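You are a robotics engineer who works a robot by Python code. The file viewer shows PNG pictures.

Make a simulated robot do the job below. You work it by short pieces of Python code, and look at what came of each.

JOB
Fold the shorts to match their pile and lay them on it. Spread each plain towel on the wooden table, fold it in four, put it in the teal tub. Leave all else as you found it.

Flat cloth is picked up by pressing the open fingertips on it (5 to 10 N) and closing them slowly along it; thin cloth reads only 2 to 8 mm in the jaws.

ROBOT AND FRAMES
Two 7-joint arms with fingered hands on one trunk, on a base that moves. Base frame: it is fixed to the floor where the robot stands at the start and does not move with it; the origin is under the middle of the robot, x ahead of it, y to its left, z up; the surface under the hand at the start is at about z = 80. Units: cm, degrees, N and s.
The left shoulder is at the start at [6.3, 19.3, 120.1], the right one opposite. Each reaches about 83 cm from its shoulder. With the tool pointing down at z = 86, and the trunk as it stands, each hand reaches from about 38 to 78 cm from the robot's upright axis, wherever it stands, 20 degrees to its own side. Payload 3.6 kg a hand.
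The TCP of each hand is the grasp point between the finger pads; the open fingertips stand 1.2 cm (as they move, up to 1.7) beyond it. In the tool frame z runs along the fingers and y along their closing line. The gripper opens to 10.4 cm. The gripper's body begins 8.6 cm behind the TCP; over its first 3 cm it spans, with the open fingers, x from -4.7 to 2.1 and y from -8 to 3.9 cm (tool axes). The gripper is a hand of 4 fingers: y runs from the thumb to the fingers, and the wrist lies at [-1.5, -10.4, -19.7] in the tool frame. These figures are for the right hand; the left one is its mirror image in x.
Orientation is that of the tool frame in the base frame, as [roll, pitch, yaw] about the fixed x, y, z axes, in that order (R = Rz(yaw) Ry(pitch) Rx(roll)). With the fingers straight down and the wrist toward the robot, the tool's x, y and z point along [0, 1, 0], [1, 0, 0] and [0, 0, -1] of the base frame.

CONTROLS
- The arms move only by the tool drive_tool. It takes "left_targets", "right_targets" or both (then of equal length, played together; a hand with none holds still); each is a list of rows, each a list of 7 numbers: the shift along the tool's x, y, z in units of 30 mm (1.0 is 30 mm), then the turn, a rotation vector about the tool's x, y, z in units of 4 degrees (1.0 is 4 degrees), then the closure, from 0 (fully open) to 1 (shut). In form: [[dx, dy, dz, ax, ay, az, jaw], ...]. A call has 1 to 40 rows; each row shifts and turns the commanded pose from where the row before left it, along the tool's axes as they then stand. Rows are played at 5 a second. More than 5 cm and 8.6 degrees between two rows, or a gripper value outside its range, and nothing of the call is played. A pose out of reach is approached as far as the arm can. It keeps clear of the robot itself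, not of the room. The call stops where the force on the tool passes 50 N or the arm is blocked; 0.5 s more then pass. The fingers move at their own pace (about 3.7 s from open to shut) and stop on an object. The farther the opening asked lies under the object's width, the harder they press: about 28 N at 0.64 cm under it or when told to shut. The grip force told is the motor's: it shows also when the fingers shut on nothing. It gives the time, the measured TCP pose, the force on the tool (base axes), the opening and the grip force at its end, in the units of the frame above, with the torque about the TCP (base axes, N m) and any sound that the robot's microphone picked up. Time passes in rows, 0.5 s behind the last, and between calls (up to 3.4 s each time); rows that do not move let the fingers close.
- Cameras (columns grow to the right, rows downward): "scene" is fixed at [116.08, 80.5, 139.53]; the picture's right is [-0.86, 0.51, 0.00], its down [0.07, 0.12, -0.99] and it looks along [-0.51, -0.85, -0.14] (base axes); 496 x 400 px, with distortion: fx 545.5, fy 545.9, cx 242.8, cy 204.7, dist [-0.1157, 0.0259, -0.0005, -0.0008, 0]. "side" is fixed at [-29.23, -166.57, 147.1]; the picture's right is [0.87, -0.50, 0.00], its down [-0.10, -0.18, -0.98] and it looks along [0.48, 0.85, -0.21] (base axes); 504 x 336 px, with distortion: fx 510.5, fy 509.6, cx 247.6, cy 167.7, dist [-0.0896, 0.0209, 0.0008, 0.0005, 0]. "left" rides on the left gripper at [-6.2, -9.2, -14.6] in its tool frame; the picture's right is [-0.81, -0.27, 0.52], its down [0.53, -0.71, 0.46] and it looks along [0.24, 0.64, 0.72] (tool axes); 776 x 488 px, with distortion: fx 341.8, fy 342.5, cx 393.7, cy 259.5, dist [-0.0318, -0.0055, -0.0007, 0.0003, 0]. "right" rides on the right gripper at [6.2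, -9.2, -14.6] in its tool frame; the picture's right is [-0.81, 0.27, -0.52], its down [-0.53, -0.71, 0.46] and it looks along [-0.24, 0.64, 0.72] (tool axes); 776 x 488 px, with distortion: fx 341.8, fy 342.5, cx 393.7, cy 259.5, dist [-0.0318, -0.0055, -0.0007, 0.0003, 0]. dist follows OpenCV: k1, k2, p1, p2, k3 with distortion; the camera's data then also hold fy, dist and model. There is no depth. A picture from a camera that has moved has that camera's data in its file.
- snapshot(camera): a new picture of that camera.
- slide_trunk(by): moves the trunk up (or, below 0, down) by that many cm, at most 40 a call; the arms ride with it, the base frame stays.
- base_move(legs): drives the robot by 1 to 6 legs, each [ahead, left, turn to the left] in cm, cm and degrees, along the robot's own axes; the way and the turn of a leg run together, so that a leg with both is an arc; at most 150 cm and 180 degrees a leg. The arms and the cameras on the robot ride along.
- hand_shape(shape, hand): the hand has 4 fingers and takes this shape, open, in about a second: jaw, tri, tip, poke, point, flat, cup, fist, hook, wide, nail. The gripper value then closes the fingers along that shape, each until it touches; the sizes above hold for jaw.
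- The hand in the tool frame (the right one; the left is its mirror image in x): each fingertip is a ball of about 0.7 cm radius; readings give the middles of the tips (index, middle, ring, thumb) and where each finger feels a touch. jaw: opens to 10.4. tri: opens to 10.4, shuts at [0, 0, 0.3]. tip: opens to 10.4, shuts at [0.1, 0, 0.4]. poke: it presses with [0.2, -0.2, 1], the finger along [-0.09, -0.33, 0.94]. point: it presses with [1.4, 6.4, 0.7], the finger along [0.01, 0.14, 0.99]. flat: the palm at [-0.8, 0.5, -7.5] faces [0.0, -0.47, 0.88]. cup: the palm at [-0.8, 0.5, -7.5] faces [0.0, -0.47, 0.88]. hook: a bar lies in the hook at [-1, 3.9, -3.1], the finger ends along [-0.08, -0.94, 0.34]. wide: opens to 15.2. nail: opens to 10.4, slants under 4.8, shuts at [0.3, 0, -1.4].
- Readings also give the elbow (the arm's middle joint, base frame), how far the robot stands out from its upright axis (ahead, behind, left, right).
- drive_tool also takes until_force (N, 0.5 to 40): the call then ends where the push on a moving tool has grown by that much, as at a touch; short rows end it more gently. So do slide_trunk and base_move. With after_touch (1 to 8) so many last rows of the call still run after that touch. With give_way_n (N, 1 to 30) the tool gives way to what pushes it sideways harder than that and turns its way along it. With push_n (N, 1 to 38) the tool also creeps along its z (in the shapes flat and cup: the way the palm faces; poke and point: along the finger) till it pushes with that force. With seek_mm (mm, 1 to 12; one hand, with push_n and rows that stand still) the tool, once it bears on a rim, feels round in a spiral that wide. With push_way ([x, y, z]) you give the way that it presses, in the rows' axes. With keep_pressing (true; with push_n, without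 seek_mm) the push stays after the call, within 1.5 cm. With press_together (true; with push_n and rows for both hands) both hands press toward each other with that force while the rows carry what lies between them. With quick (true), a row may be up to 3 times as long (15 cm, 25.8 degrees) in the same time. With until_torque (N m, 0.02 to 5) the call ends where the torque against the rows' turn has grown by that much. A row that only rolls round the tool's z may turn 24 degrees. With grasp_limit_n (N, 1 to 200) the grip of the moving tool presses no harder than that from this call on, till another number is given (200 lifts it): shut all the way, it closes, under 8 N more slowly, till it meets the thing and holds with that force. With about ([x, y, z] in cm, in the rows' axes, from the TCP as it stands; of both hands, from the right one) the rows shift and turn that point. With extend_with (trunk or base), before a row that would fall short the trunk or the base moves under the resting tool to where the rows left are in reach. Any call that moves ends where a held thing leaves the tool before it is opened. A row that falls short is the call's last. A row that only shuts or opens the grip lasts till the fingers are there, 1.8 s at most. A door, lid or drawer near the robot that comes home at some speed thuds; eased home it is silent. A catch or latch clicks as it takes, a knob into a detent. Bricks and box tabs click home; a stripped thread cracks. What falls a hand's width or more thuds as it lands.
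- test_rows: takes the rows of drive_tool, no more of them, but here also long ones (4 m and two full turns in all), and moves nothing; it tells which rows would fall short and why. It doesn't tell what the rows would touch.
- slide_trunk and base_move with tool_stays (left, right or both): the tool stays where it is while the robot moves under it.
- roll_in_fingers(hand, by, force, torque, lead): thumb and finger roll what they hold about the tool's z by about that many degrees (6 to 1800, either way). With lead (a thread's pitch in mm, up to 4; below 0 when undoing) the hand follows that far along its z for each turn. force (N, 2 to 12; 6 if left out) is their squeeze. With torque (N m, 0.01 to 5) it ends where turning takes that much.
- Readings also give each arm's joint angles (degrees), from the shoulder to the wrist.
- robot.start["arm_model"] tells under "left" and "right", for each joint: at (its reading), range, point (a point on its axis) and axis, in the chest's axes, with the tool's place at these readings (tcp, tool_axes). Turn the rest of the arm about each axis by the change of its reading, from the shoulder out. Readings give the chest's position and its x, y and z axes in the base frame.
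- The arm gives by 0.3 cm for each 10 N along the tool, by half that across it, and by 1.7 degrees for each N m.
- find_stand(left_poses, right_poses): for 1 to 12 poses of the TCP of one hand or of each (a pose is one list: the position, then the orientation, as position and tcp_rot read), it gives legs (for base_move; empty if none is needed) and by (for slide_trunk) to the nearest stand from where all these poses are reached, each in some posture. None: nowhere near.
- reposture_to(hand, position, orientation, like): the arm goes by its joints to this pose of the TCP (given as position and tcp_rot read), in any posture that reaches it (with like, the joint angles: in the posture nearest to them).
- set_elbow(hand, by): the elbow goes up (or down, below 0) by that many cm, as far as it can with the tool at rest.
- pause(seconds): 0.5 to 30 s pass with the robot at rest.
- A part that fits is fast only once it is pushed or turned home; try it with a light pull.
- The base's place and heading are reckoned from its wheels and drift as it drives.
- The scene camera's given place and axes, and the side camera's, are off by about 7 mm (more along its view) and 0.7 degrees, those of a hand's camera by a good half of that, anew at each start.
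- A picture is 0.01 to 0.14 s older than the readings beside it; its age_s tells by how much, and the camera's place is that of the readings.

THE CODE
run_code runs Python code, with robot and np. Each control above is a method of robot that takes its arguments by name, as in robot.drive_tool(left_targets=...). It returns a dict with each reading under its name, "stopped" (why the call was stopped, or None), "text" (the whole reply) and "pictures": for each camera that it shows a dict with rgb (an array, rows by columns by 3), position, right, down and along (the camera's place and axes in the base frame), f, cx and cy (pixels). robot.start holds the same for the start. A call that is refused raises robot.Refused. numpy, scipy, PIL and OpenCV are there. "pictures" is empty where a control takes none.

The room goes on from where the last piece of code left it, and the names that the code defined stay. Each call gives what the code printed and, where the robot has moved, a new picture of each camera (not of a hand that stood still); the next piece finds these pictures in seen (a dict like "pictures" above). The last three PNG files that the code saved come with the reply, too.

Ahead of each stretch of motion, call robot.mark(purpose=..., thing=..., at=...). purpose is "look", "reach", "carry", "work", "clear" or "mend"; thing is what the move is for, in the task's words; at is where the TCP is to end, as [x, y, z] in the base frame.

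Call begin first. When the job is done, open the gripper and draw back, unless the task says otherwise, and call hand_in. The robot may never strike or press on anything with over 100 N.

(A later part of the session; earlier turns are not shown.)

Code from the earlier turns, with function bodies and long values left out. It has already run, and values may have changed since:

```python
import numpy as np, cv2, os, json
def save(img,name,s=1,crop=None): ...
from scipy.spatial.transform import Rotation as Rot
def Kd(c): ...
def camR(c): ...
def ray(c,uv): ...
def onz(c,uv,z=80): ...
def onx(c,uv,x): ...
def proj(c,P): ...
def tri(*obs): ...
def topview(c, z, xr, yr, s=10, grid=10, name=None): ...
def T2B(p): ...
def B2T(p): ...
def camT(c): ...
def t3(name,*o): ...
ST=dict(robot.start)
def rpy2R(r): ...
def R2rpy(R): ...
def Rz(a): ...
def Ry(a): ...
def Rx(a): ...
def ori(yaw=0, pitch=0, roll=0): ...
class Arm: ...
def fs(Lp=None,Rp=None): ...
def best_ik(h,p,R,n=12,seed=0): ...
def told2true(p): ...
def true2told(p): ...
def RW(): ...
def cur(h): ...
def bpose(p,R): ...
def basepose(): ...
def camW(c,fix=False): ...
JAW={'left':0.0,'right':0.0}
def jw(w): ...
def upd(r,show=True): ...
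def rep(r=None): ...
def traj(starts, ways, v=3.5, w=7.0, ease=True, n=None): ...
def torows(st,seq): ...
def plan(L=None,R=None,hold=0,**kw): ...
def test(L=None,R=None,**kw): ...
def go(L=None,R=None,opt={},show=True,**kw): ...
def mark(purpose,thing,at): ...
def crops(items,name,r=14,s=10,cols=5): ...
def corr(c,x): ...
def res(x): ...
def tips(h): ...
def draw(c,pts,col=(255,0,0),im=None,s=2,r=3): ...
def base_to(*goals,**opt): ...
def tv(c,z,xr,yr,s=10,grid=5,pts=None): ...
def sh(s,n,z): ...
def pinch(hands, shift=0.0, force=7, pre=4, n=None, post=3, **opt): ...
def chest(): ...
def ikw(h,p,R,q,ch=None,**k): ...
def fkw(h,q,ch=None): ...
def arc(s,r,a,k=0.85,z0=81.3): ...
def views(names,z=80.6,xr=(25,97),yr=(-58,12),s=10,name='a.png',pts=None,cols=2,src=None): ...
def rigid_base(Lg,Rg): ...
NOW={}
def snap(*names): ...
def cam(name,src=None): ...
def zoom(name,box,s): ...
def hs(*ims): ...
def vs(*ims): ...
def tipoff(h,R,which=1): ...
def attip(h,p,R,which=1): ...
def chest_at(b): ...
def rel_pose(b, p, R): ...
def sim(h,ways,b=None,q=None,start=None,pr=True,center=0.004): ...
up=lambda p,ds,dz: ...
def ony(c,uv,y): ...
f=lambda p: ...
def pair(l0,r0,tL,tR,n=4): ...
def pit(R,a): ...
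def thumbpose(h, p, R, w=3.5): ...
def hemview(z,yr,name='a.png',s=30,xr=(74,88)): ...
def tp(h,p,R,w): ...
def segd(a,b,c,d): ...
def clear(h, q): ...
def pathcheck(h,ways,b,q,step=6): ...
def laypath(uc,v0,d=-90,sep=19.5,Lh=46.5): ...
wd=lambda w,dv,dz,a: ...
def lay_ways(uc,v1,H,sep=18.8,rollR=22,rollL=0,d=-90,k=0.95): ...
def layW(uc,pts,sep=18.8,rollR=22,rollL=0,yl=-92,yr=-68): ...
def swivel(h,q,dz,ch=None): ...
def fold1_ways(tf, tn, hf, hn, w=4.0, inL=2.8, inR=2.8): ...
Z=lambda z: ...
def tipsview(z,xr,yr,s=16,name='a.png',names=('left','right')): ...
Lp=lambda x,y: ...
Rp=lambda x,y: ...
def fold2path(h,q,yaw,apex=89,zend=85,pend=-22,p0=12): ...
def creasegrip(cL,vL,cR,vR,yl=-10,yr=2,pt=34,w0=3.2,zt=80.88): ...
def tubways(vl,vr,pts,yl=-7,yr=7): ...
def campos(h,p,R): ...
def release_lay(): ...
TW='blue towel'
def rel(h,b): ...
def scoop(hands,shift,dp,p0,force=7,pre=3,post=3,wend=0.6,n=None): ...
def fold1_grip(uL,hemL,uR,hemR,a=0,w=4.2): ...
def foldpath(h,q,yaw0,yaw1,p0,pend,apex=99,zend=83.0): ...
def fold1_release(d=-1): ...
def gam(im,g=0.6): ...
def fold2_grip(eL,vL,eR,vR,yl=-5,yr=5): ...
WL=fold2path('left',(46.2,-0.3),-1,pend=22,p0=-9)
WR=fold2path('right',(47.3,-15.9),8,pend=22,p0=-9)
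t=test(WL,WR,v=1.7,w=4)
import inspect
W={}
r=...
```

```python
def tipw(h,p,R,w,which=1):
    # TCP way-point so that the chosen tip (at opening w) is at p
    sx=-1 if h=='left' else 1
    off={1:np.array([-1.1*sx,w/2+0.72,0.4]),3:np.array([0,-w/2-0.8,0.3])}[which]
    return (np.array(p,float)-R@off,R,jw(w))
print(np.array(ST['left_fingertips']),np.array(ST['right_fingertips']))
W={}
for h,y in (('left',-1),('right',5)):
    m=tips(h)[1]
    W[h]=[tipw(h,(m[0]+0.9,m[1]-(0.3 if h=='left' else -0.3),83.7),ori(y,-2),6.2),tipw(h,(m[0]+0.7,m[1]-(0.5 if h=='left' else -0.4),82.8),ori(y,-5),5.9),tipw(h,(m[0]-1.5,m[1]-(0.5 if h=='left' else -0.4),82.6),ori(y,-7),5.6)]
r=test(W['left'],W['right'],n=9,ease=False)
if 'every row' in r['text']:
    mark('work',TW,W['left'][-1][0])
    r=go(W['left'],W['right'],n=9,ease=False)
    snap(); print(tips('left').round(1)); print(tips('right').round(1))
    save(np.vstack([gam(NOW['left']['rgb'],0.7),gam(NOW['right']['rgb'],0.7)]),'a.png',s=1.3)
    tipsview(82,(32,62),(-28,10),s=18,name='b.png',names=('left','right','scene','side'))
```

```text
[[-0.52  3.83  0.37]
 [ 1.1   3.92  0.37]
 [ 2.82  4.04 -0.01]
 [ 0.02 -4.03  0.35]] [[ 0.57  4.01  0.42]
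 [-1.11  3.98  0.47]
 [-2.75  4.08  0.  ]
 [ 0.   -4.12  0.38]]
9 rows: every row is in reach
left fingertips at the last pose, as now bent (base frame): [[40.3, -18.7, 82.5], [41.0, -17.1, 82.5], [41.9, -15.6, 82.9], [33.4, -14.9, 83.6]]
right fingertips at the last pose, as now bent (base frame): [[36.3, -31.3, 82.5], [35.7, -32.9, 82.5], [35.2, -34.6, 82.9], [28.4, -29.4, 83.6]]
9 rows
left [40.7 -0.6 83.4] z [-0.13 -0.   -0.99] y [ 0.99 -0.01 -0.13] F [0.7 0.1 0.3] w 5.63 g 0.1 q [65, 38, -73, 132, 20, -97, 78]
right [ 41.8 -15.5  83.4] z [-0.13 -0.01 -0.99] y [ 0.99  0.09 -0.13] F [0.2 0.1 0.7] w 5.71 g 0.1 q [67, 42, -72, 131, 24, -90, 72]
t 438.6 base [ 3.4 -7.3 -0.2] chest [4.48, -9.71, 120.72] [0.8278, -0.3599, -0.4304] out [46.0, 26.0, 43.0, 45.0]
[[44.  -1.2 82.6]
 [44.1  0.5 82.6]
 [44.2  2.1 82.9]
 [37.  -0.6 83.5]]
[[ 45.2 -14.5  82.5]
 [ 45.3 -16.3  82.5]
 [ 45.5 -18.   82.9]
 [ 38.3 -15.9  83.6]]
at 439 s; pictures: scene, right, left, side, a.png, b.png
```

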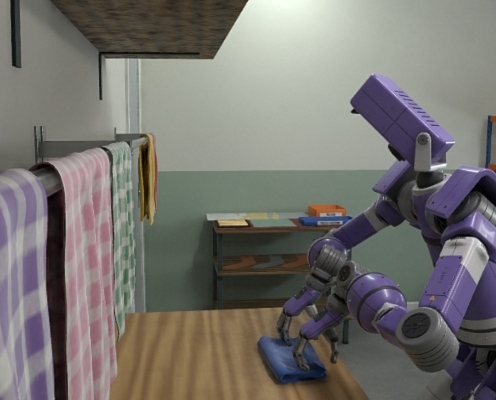

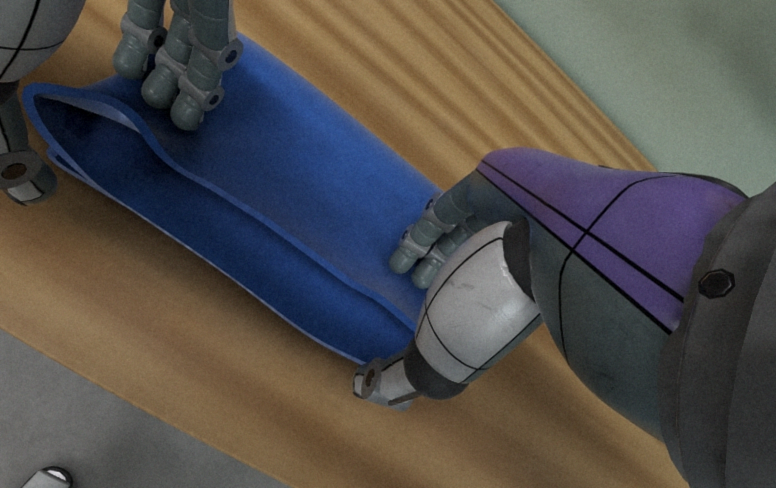

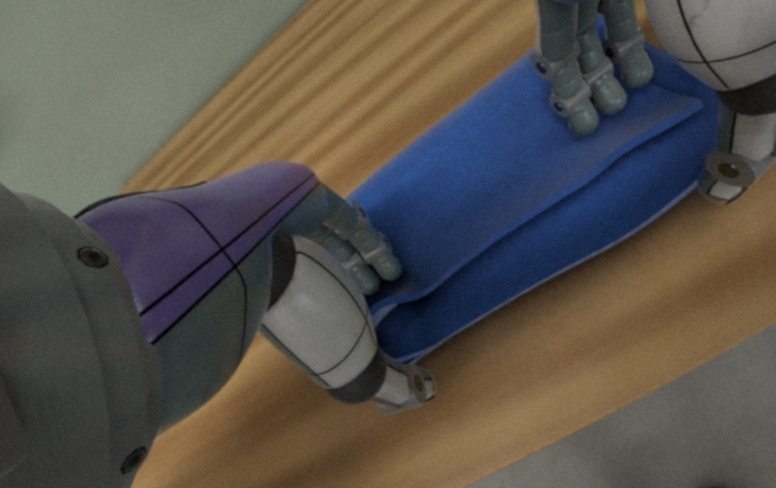

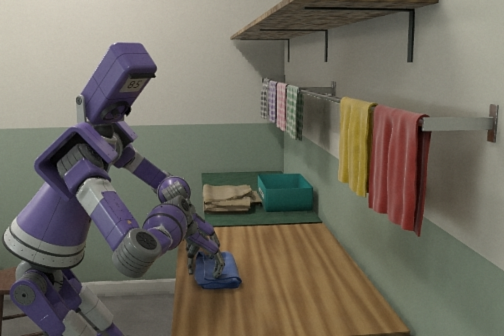

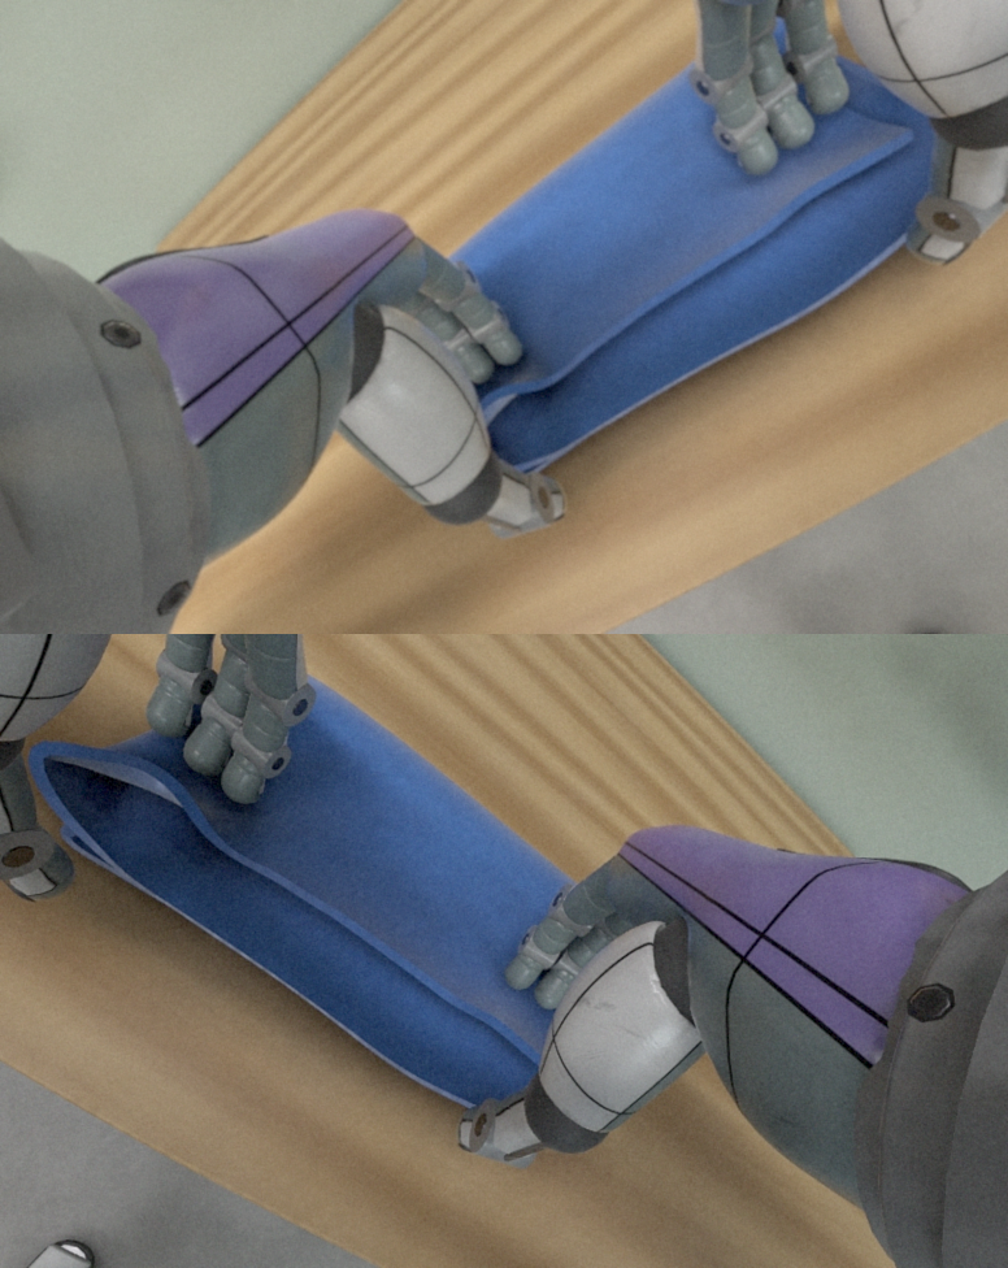

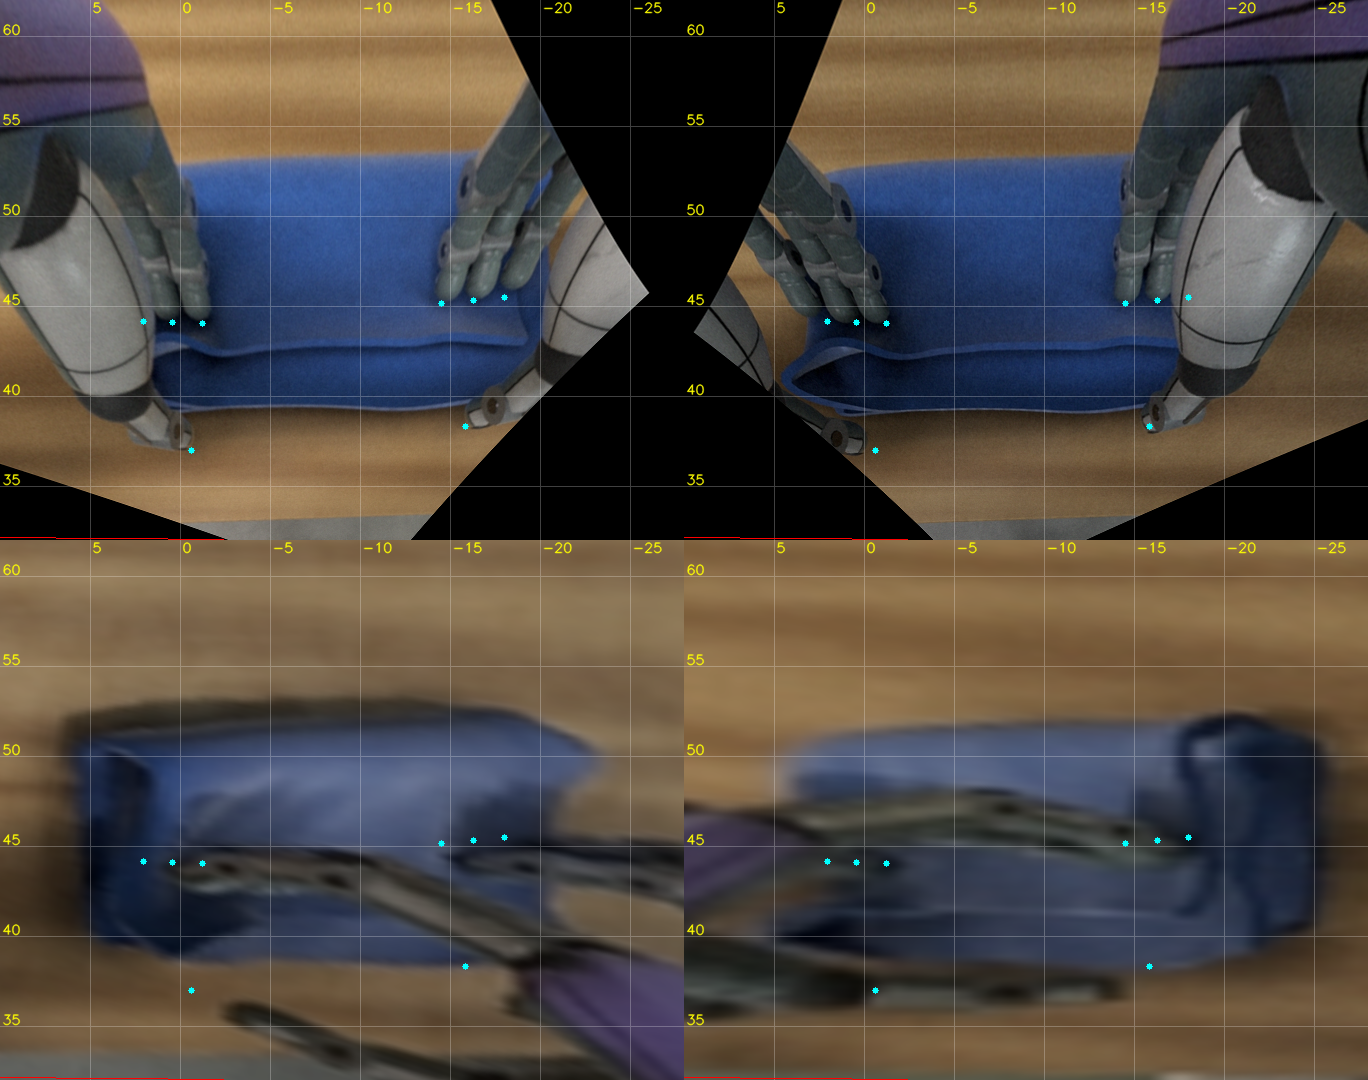

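```python
print([k for k in ST.keys()])
W={}
for h,y,du in (('left',-1,0.9),('right',4,0.8)):
    m=tips(h)[1]
    W[h]=[tipw(h,(m[0]+0.2,m[1],83.8),ori(y,-1),5.9),tipw(h,(m[0]+du,m[1],83.7),ori(y,4),6.2),tipw(h,(m[0]+du,m[1],82.2),ori(y,7),6.2)]
r=test(W['left'],W['right'],n=7,ease=False)
if 'every row' in r['text']:
    mark('reach',TW,W['left'][-1][0])
    r=go(W['left'],W['right'],n=7,ease=False)
    r=robot.drive_tool(left_targets=[[0,0,0,0,0,0,JAW['left']]]*5,right_targets=[[0,0,0,0,0,0,JAW['right']]]*5,push_n=6,keep_pressing=True); upd(r)
    print(r['text'])
    snap(); print(tips('left').round(2)); print(tips('right').round(2))
    save(np.vstack([gam(NOW['left']['rgb'],0.7),gam(NOW['right']['rgb'],0.7)]),'a.png',s=1.3)
    tipsview(81,(32,62),(-28,10),s=18,name='b.png',names=('left','right'))
```

```text
['stopped', 'text', 't', 'left_position', 'left_tcp_rot', 'left_ft_force', 'left_torque', 'left_width', 'left_gripper_force', 'left_shape', 'left_fingertips', 'left_joint angles', 'left_elbow', 'right_position', 'right_tcp_rot', 'right_ft_force', 'right_torque', 'right_width', 'right_gripper_force', 'right_shape', 'right_fingertips', 'right_joint angles', 'right_elbow', 'trunk travel left (down, up)', 'robot x, y, heading', 'stands out', 'chest position', 'chest axes', 'pictures', 'arm_model', "right joints allow a turn about the tool's z of", "left joints allow a turn about the tool's z of", 'right hand out of reach, approached as far as the arm can', 'left_mean force', 'right_mean force', 'left_touch', 'stops so far', 'stopped in leg 2', 'stopped in row 14 (left hand)', 'stopped in row 4 (left hand)', 'right_touch', 'stopped in row 3 (left hand)']
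7 rows: every row is in reach
left fingertips at the last pose, as now bent (base frame): [[40.5, -18.7, 82.2], [41.2, -17.2, 82.2], [41.9, -15.6, 82.6], [34.4, -15.3, 81.4]]
right fingertips at the last pose, as now bent (base frame): [[36.3, -31.4, 82.2], [35.7, -33.0, 82.2], [35.1, -34.6, 82.5], [29.4, -29.6, 81.4]]
7 rows
left [41.1 -0.6 82.2] z [ 0.12 -0.01 -0.99] y [ 0.99 -0.02  0.12] F [0.5 0.2 0.9] w 6.15 g 0.0 q [61, 40, -81, 134, -3, -92, 83]
right [ 42.2 -15.4  82.2] z [ 0.13  0.01 -0.99] y [0.99 0.07 0.13] F [-0.2 -0.2  1.3] w 6.26 g 0.0 q [61, 44, -79, 133, -1, -85, 79]
t 440.5 base [ 3.4 -7.3 -0.2] chest [4.43, -9.69, 120.75] [0.8281, -0.3601, -0.4296] out [45.0, 26.0, 44.0, 46.0]
left [41.1 -0.6 81.9] z [ 0.13 -0.01 -0.99] y [ 0.99 -0.02  0.13] F [-0.3  0.6  3.7] w 6.32 g 0.1 q [61, 40, -82, 133, -4, -92, 83]
right [ 42.2 -15.4  81.9] z [ 0.13  0.01 -0.99] y [0.99 0.07 0.13] F [-0.8 -0.6  3.8] w 6.29 g 0.1 q [60, 44, -79, 133, -2, -85, 80]
t 442.0 base [ 3.4 -7.3 -0.2] chest [4.41, -9.69, 120.75] [0.8282, -0.3601, -0.4295] out [46.0, 26.0, 44.0, 46.0]
t: 442.0
left_position: [37.58, -16.77, 81.87]
left_tcp_rot: [172.7, 0.2, 65.5]
left_ft_force: [0.0, 0.7, 3.7]
left_mean force: [0.28, 0.25, 2.68]
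left_still pressing with: 6
left_torque: [-0.05, -0.1, -0.01]
left_width: 6.32
left_gripper_force: 0.1
left_shape: jaw
left_fingertips: [[-0.62, 3.87, 0.53], [1.07, 3.88, 0.47], [2.76, 3.89, 0.06], [0.03, -3.92, 0.24]]
left_joint angles: [60.6, 40.3, -81.5, 133.3, -3.5, -91.5, 82.8]
left_elbow: [34.8, 17.7, 99.1]
right_position: [32.76, -30.77, 81.89]
right_tcp_rot: [172.4, -0.2, 70.8]
right_ft_force: [-1.0, -0.2, 3.8]
right_mean force: [-0.65, 0.08, 3.25]
right_still pressing with: 6
right_torque: [-0.05, -0.08, 0.0]
right_width: 6.29
right_gripper_force: 0.1
right_shape: jaw
right_fingertips: [[0.54, 3.83, 0.32], [-1.05, 3.76, 0.39], [-2.76, 3.77, 0.08], [0.07, -3.86, 0.28]]
right_joint angles: [60.5, 44.3, -79.3, 133.0, -1.5, -84.9, 79.5]
right_elbow: [3.8, -51.9, 100.3]
left joints allow a turn about the tool's z of: [290.0, -30.0]
right joints allow a turn about the tool's z of: [40.0, -300.0]
trunk travel left (down, up): [-43.0, 10.6]
robot x, y, heading: [0.29, -8.07, -23.4]
stands out: [46.0, 26.0, 44.0, 46.0]
chest position: [4.41, -9.69, 120.75]
chest axes: [[0.8282, -0.3601, -0.4295], [0.3987, 0.9171, 0.0], [0.3939, -0.1713, 0.9031]]
stops so far: 1
[[45.04 -1.32 81.84]
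 [45.08  0.37 81.89]
 [45.08  2.06 82.3 ]
 [37.29 -0.49 81.13]]
[[ 46.02 -14.57  82.08]
 [ 46.08 -16.16  82.  ]
 [ 46.16 -17.87  82.3 ]
 [ 38.45 -15.57  81.1 ]]
at 442 s; pictures: scene, right, left, side, a.png, b.png
```

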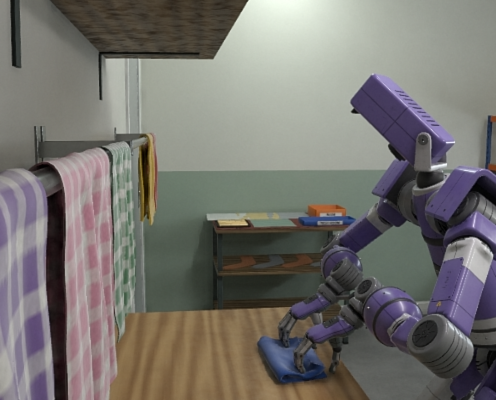

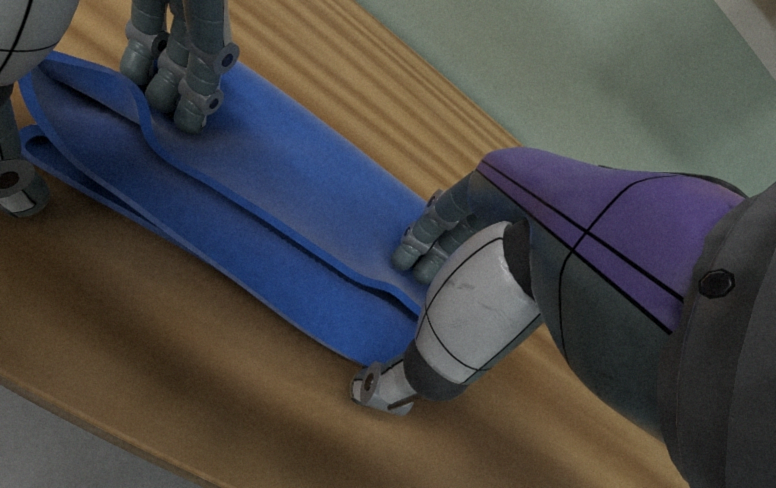

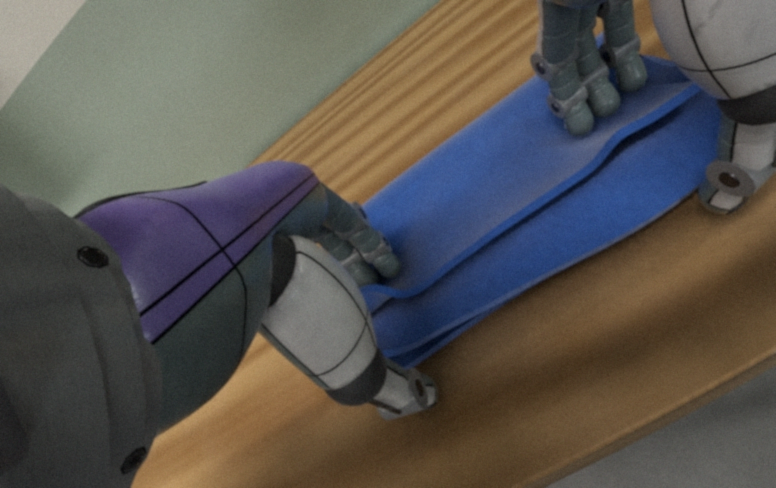

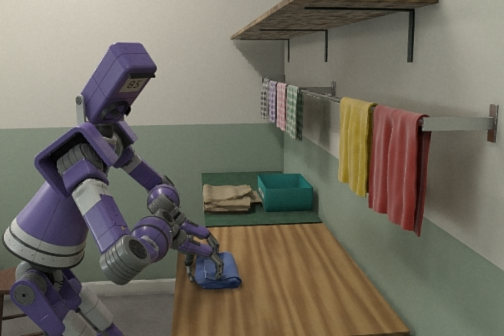

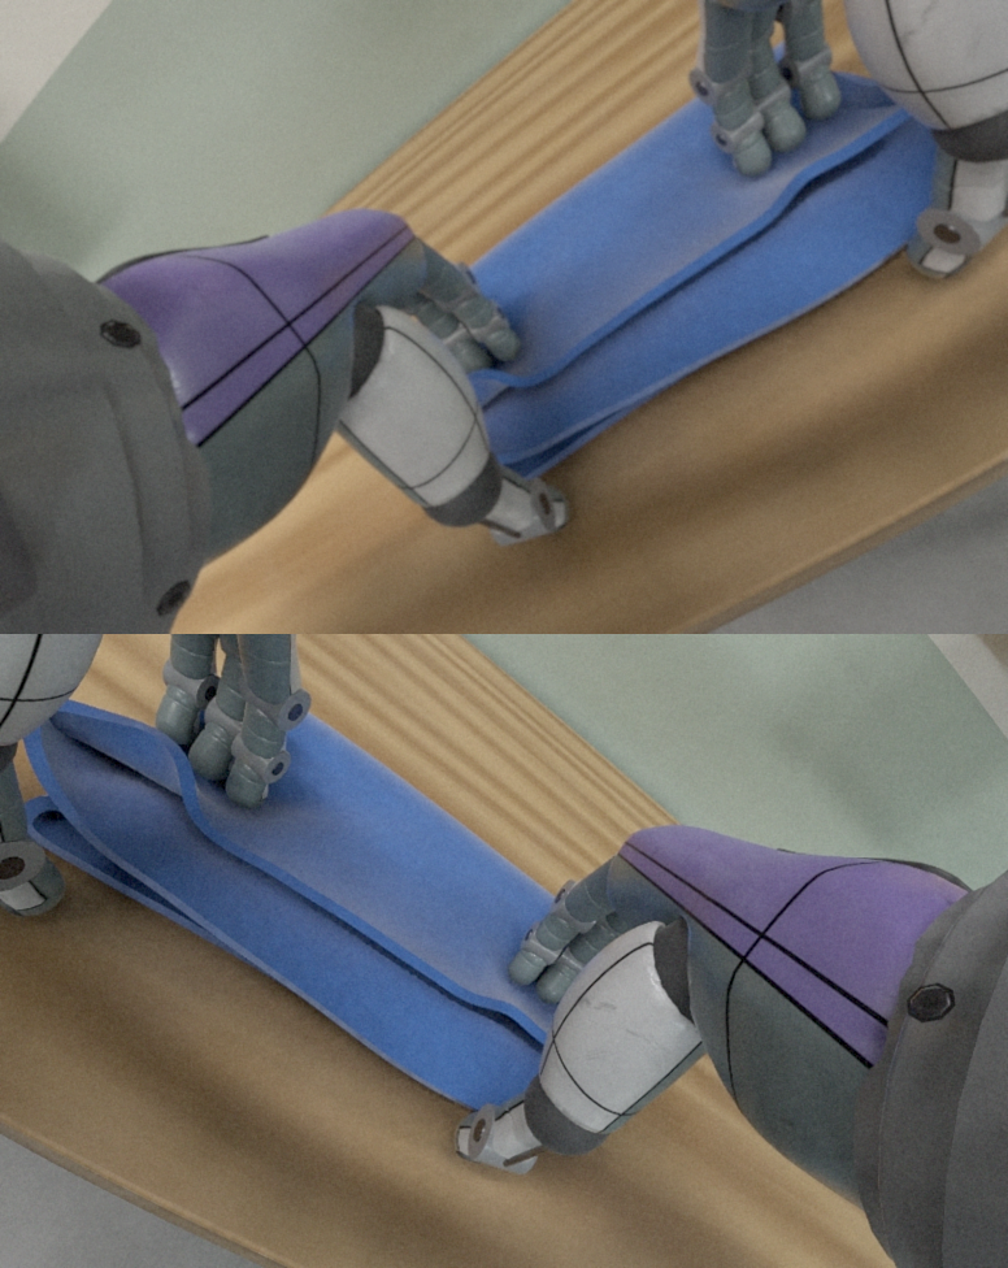

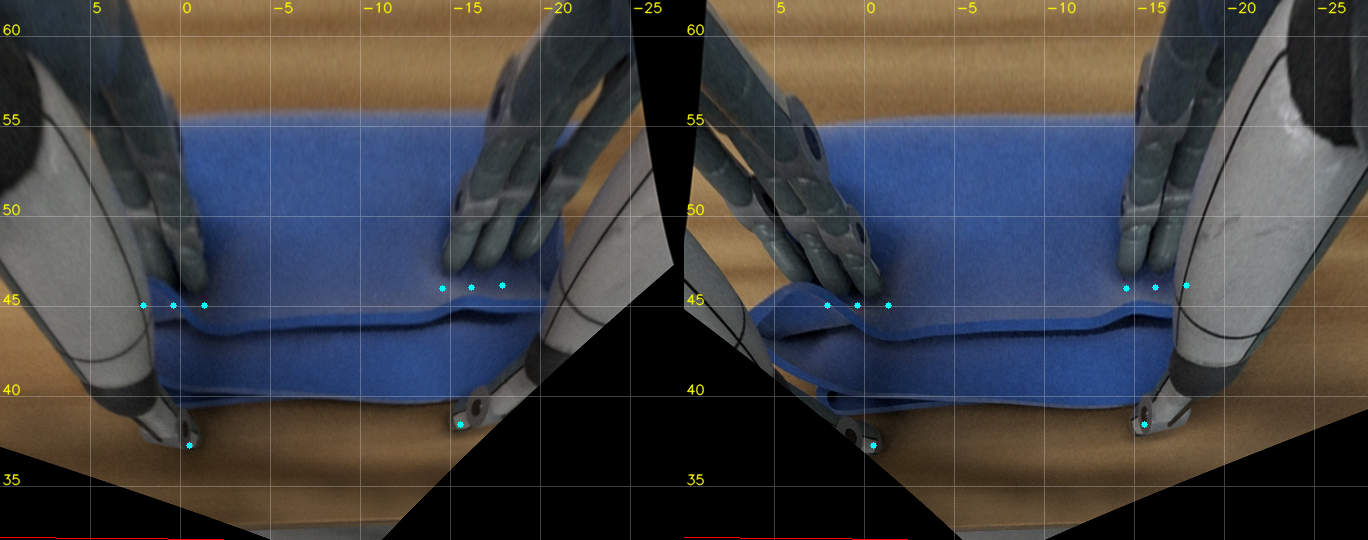

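```python
def rows_from(h,poses):
    p,R=cur(h); out=[]
    for q,Q,j in poses:
        d=R.T@(q-p)/3; a=np.degrees(Rot.from_matrix(R.T@Q).as_rotvec())/4
        out.append([*map(float,d),*map(float,a),float(j)]); p,R=q,Q
    return out
def scoop4_rows(h,dz=1.3,wend=1.3,pmax=27,pre=3,post=4):
    p,R=cur(h); yaw=np.degrees(np.arctan2(R[1,1],R[0,1])); p0=np.degrees(np.arcsin(R[2,1]))
    w0=(1-JAW[h])*10.4; f=p+R@np.array([0,w0/2+0.72,0.4]); poses=[]
    pit=lambda w:min(pmax,np.degrees(np.arcsin((dz+0.1)/(w+1.52))))
    def pose(w,pt,zth=None):
        Q=ori(yaw,pt); q=f-Q@np.array([0,w/2+0.72,0.4])
        if zth is not None: q[2]=zth-(Q@np.array([0,-w/2-0.8,0.3]))[2]
        return q,Q
    for i in range(pre):
        poses.append((*pose(w0,p0+(pit(w0)-p0)*min(1,(i+1)/2)),JAW[h]))
    q,Q,_=poses[-1]; zth=(q+Q@np.array([0,-w0/2-0.8,0.3]))[2]
    m=int(np.ceil((w0-wend)/10.4*3.7*5))+4
    for i in range(m):
        w=w0+(wend-w0)*(i+1)/m; poses.append((*pose(w,pit(w),zth),jw(w)))
    poses+=[(*poses[-1][:2],1.0)]*post
    return rows_from(h,poses),poses
rl,pl=scoop4_rows('left'); rr,pr=scoop4_rows('right')
print(np.array(rl).round(2)); print(pl[-1][0],pr[-1][0])
print(robot.test_rows(left_targets=rl,right_targets=rr)['text'])
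```

```text
[[-0.   -0.    0.04 -0.39  0.05  0.    0.4 ]
 [ 0.   -0.    0.04 -0.39  0.   -0.    0.4 ]
 [ 0.    0.    0.    0.    0.    0.    0.4 ]
 [-0.    0.06  0.01 -0.14 -0.    0.    0.44]
 [ 0.    0.06  0.01 -0.15 -0.    0.    0.48]
 [-0.    0.06  0.01 -0.17  0.    0.    0.51]
 [-0.    0.06  0.01 -0.19  0.   -0.    0.55]
 [ 0.    0.06  0.01 -0.21  0.   -0.    0.59]
 [-0.    0.06  0.02 -0.24 -0.   -0.    0.62]
 [ 0.    0.06  0.02 -0.28 -0.    0.    0.66]
 [ 0.    0.06  0.02 -0.33 -0.    0.    0.69]
 [-0.    0.06  0.02 -0.39 -0.   -0.    0.73]
 [ 0.    0.06  0.02 -0.47 -0.    0.    0.77]
 [-0.    0.06  0.02 -0.58  0.    0.    0.8 ]
 [-0.    0.06  0.03 -0.73  0.   -0.    0.84]
 [ 0.    0.04  0.04 -0.26 -0.   -0.    0.88]
 [ 0.    0.    0.    0.    0.    0.    1.  ]
 [ 0.    0.    0.    0.    0.    0.    1.  ]
 [ 0.    0.    0.    0.    0.    0.    1.  ]
 [ 0.    0.    0.    0.    0.    0.    1.  ]]
[43.58446487 -0.66518263 81.58255858] [ 44.66358154 -15.20598306  81.62266263]
every row is in reach
left fingertips at the last pose, as now bent (base frame): [[42.9, -19.8, 82.6], [43.5, -18.2, 82.7], [44.1, -16.7, 83.1], [36.8, -16.4, 79.3]]
right fingertips at the last pose, as now bent (base frame): [[38.6, -32.3, 82.8], [38.1, -33.8, 82.7], [37.4, -35.4, 83.1], [31.9, -30.5, 79.4]]
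at 442 s; pictures: scene, side
```

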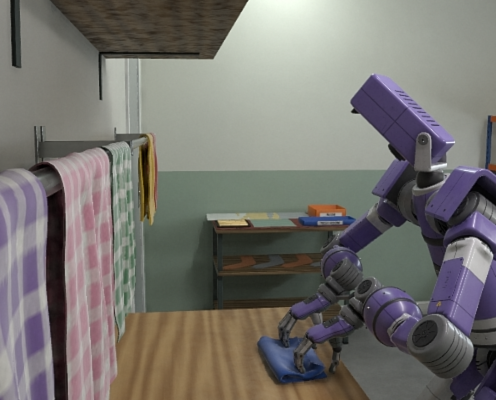

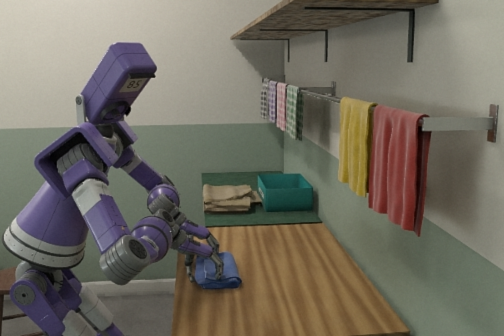

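```python
mark('reach',TW,pl[-1][0])
r=robot.drive_tool(left_targets=rl,right_targets=rr,push_n=7); JAW['left']=JAW['right']=1.0; upd(r)
snap(); print(tips('left').round(2)); print(tips('right').round(2))
save(np.vstack([gam(NOW['left']['rgb'],0.7),gam(NOW['right']['rgb'],0.7)]),'a.png',s=1.3)
save(np.hstack([gam(zoom('scene',(240,300,360,400),6),0.7),gam(zoom('side',(170,220,270,320),6),0.7)]),'b.png')
```

```text
left [43.5 -0.8 81.6] z [ 0.45 -0.02 -0.89] y [ 0.89 -0.02  0.45] F [-1.2 -0.6  6.5] w 1.38 g 28.2 q [55, 40, -88, 128, -33, -86, 90]
right [ 44.6 -15.1  81.9] z [ 0.45  0.04 -0.89] y [0.89 0.06 0.45] F [-0.1  0.9  8.3] w 1.45 g 28.1 q [53, 44, -83, 128, -32, -78, 88]
t 446.3 base [ 3.4 -7.3 -0.2] chest [4.37, -9.66, 120.75] [0.8284, -0.3602, -0.4291] out [45.0, 26.0, 43.0, 45.0]
[[45.11 -1.21 81.87]
 [44.94  0.31 81.95]
 [44.83  1.97 82.05]
 [43.06 -0.84 81.35]]
[[ 46.26 -14.58  82.27]
 [ 46.17 -16.1   82.37]
 [ 45.7  -17.82  82.34]
 [ 44.1  -15.    81.83]]
at 446 s; pictures: scene, right, left, side, a.png, b.png
```

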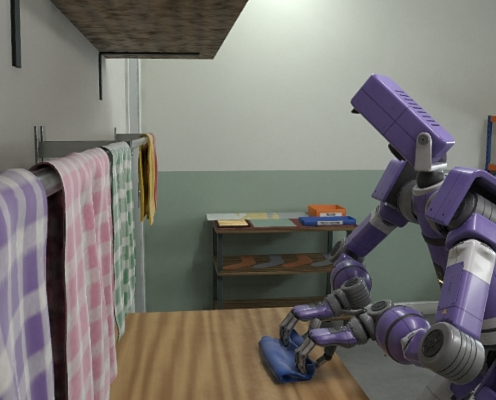

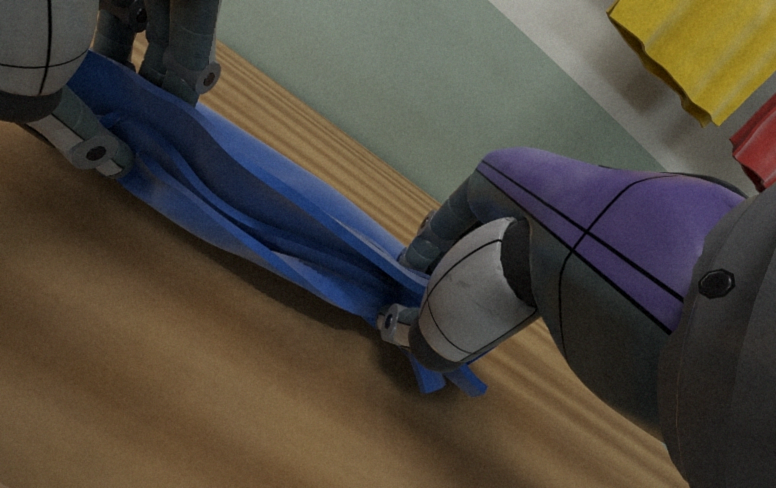

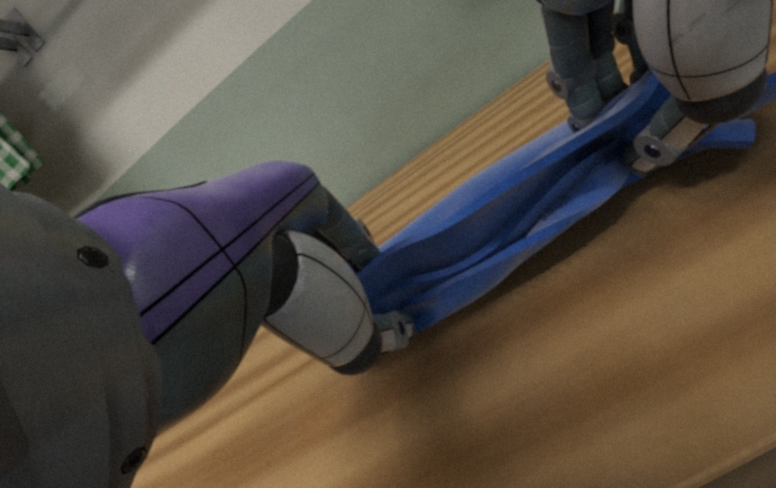

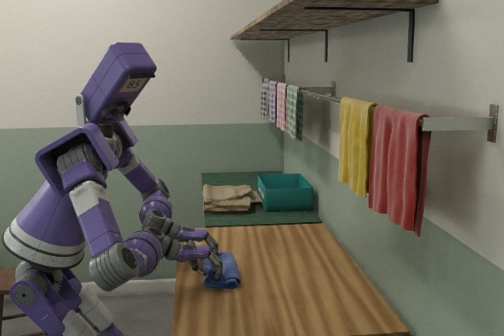

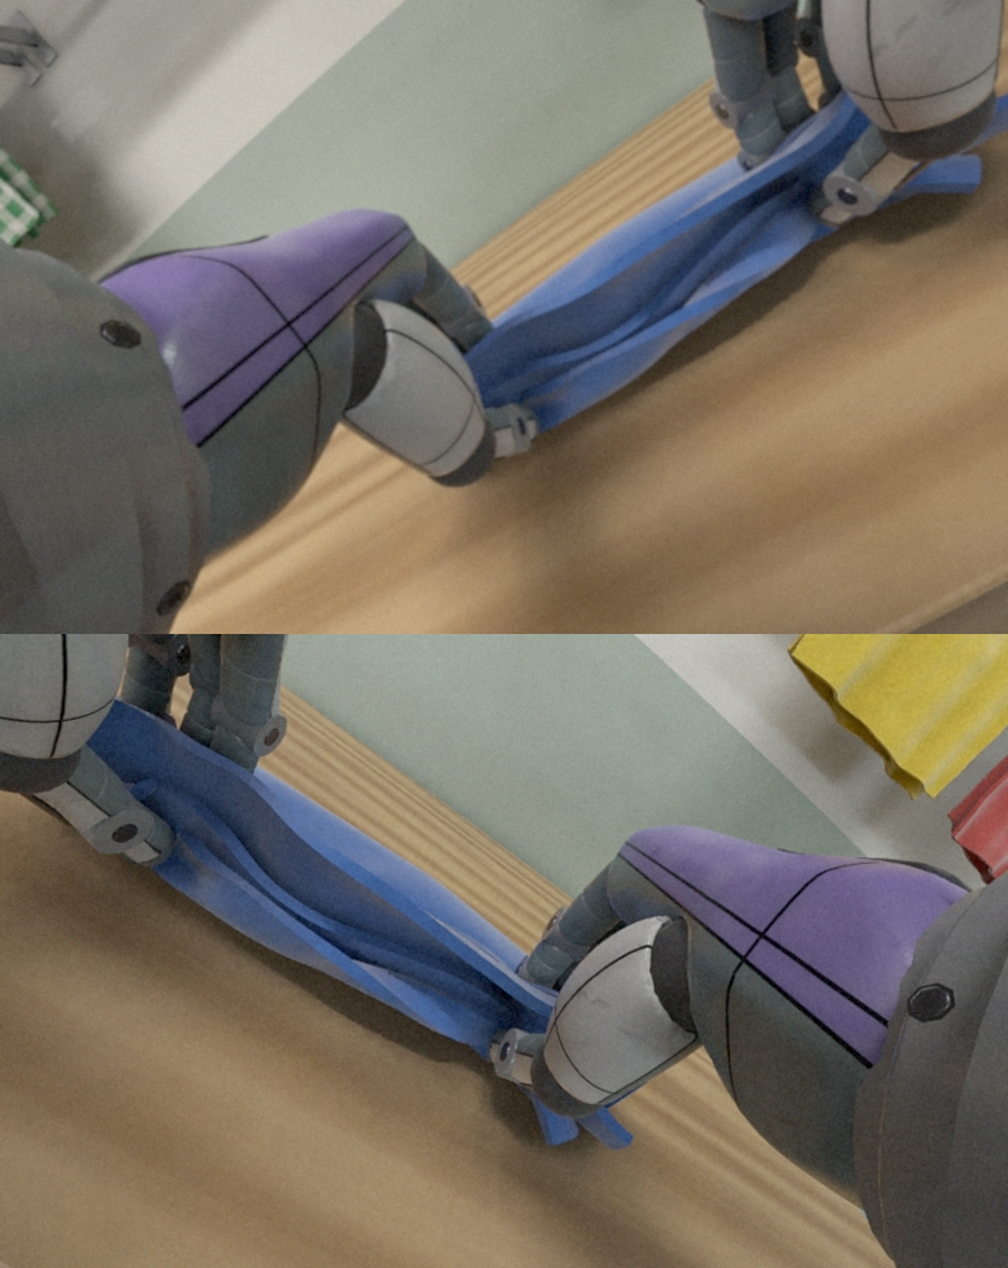

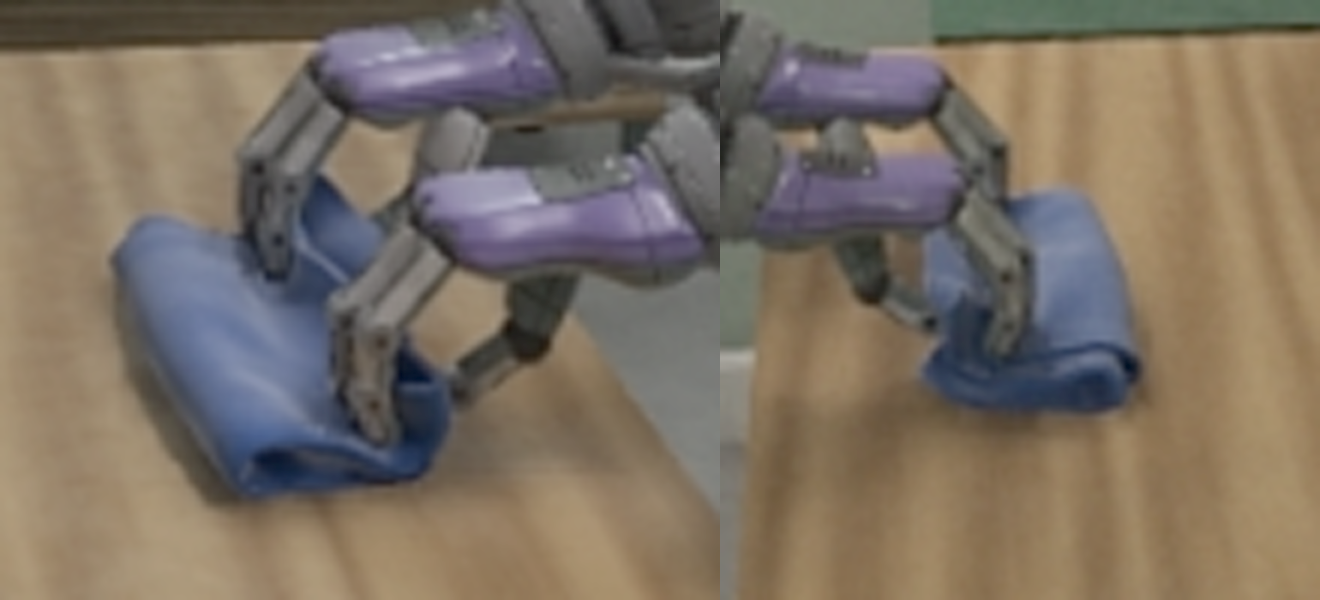

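```python
save(np.vstack([gam(zoom('right',(40,30,500,410),3),0.6)]),'a.png')
save(np.vstack([gam(zoom('left',(330,40,776,380),3),0.6)]),'b.png')
```

```text
at 446 s; pictures: a.png, b.png
```

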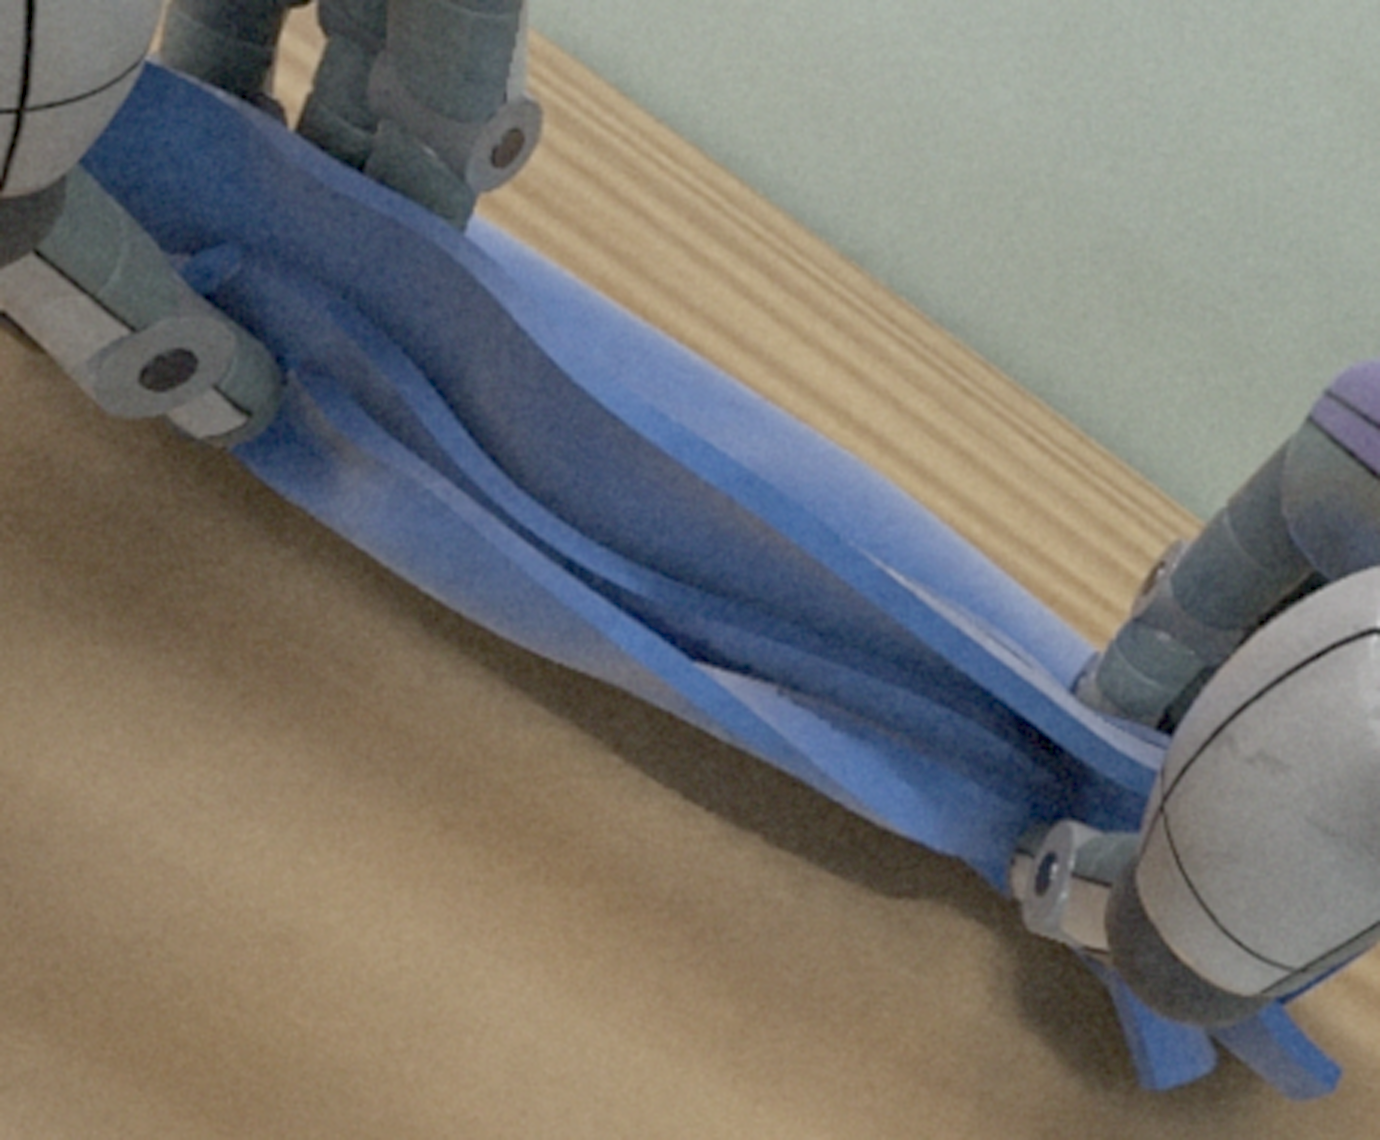

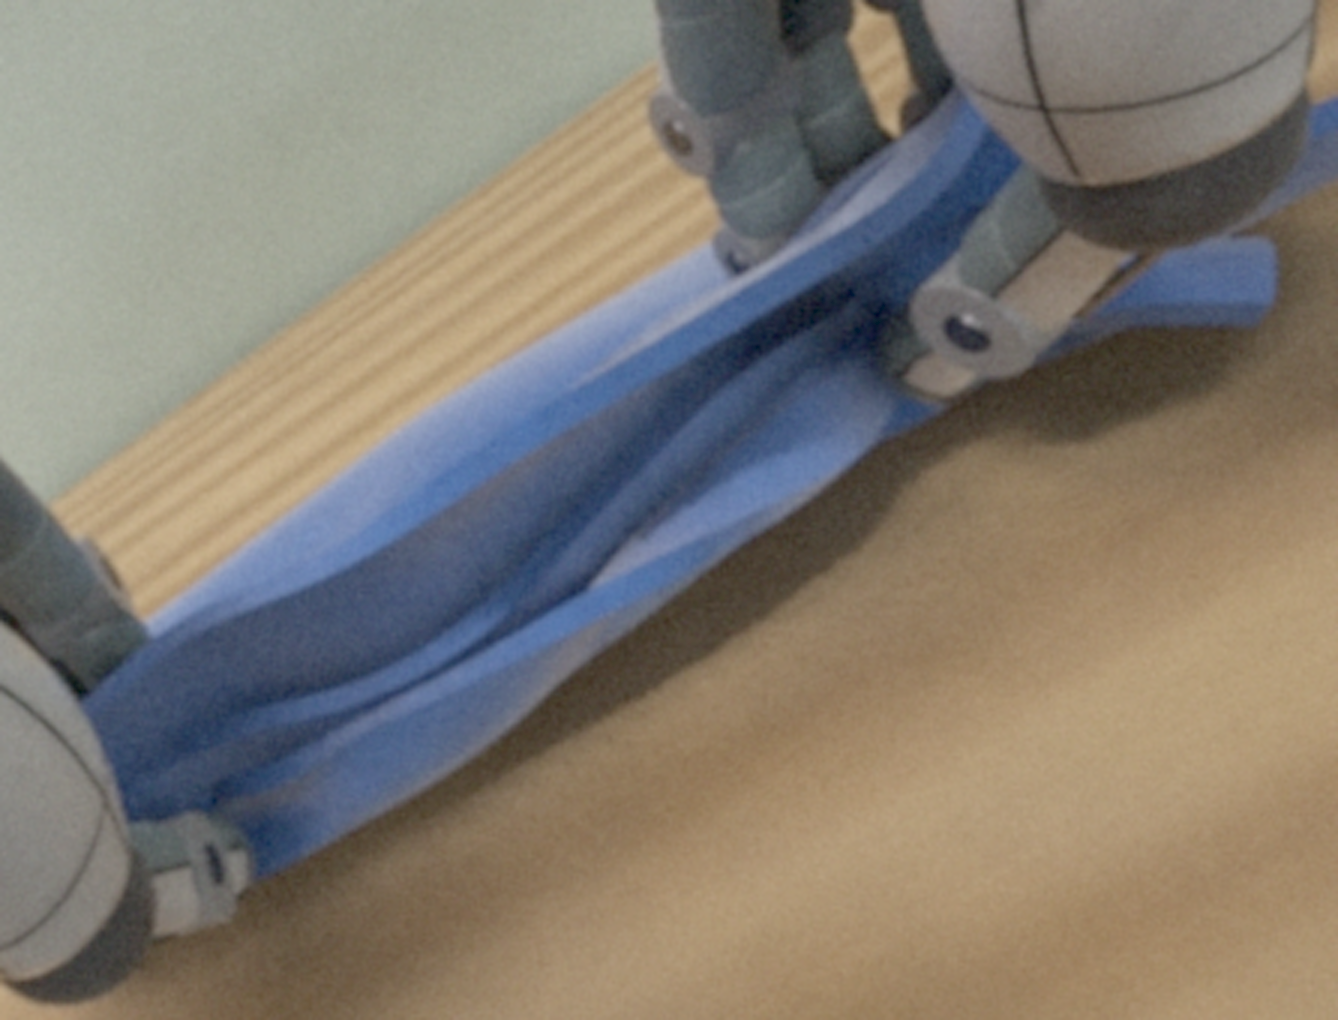

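```python
W={}
for h in ('left','right'):
    p,R=cur(h); W[h]=[(p+[0.6,0,2.5],R),(p+[2.8,0,6.5],R)]
r=test(W['left'],W['right'],v=1.4)
if 'every row' in r['text']:
    mark('carry',TW,W['left'][-1][0])
    r=go(W['left'],W['right'],v=1.4)
    snap(); print(tips('left').round(2)); print(tips('right').round(2))
    save(np.vstack([gam(NOW['left']['rgb'],0.6),gam(NOW['right']['rgb'],0.6)]),'a.png',s=1.5)
    save(np.hstack([gam(zoom('scene',(240,290,360,390),6),0.7),gam(zoom('side',(170,210,270,310),6),0.7)]),'b.png')
```

```text
7 rows: every row is in reach
left fingertips at the last pose, as now bent (base frame): [[43.8, -19.9, 88.1], [44.2, -18.5, 88.1], [44.7, -16.8, 88.2], [42.0, -18.8, 87.5]]
right fingertips at the last pose, as now bent (base frame): [[39.4, -32.9, 88.4], [38.6, -34.2, 88.4], [37.6, -35.6, 88.5], [37.3, -32.4, 87.9]]
7 rows
left [46.5 -0.6 87.8] z [ 0.45 -0.01 -0.89] y [ 0.89 -0.02  0.45] F [ 0.3  0.1 -0.5] w 0.87 g 28.3 q [62, 41, -82, 134, -22, -90, 82]
right [ 47.5 -15.1  88.1] z [ 0.45  0.03 -0.89] y [0.89 0.06 0.45] F [ 0.2  0.2 -0.1] w 0.83 g 27.8 q [61, 44, -78, 135, -19, -83, 80]
t 448.2 base [ 3.4 -7.3 -0.2] chest [4.48, -9.71, 120.7] [0.8277, -0.3599, -0.4306] out [48.0, 26.0, 44.0, 46.0]
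[[47.89 -1.64 88.03]
 [47.77  0.49 87.99]
 [47.36  2.13 88.14]
 [46.07 -1.12 87.55]]
[[ 48.99 -14.81  88.35]
 [ 48.44 -16.35  88.27]
 [ 48.34 -17.8   88.28]
 [ 46.98 -14.82  87.82]]
at 449 s; pictures: scene, right, left, side, a.png, b.png
```

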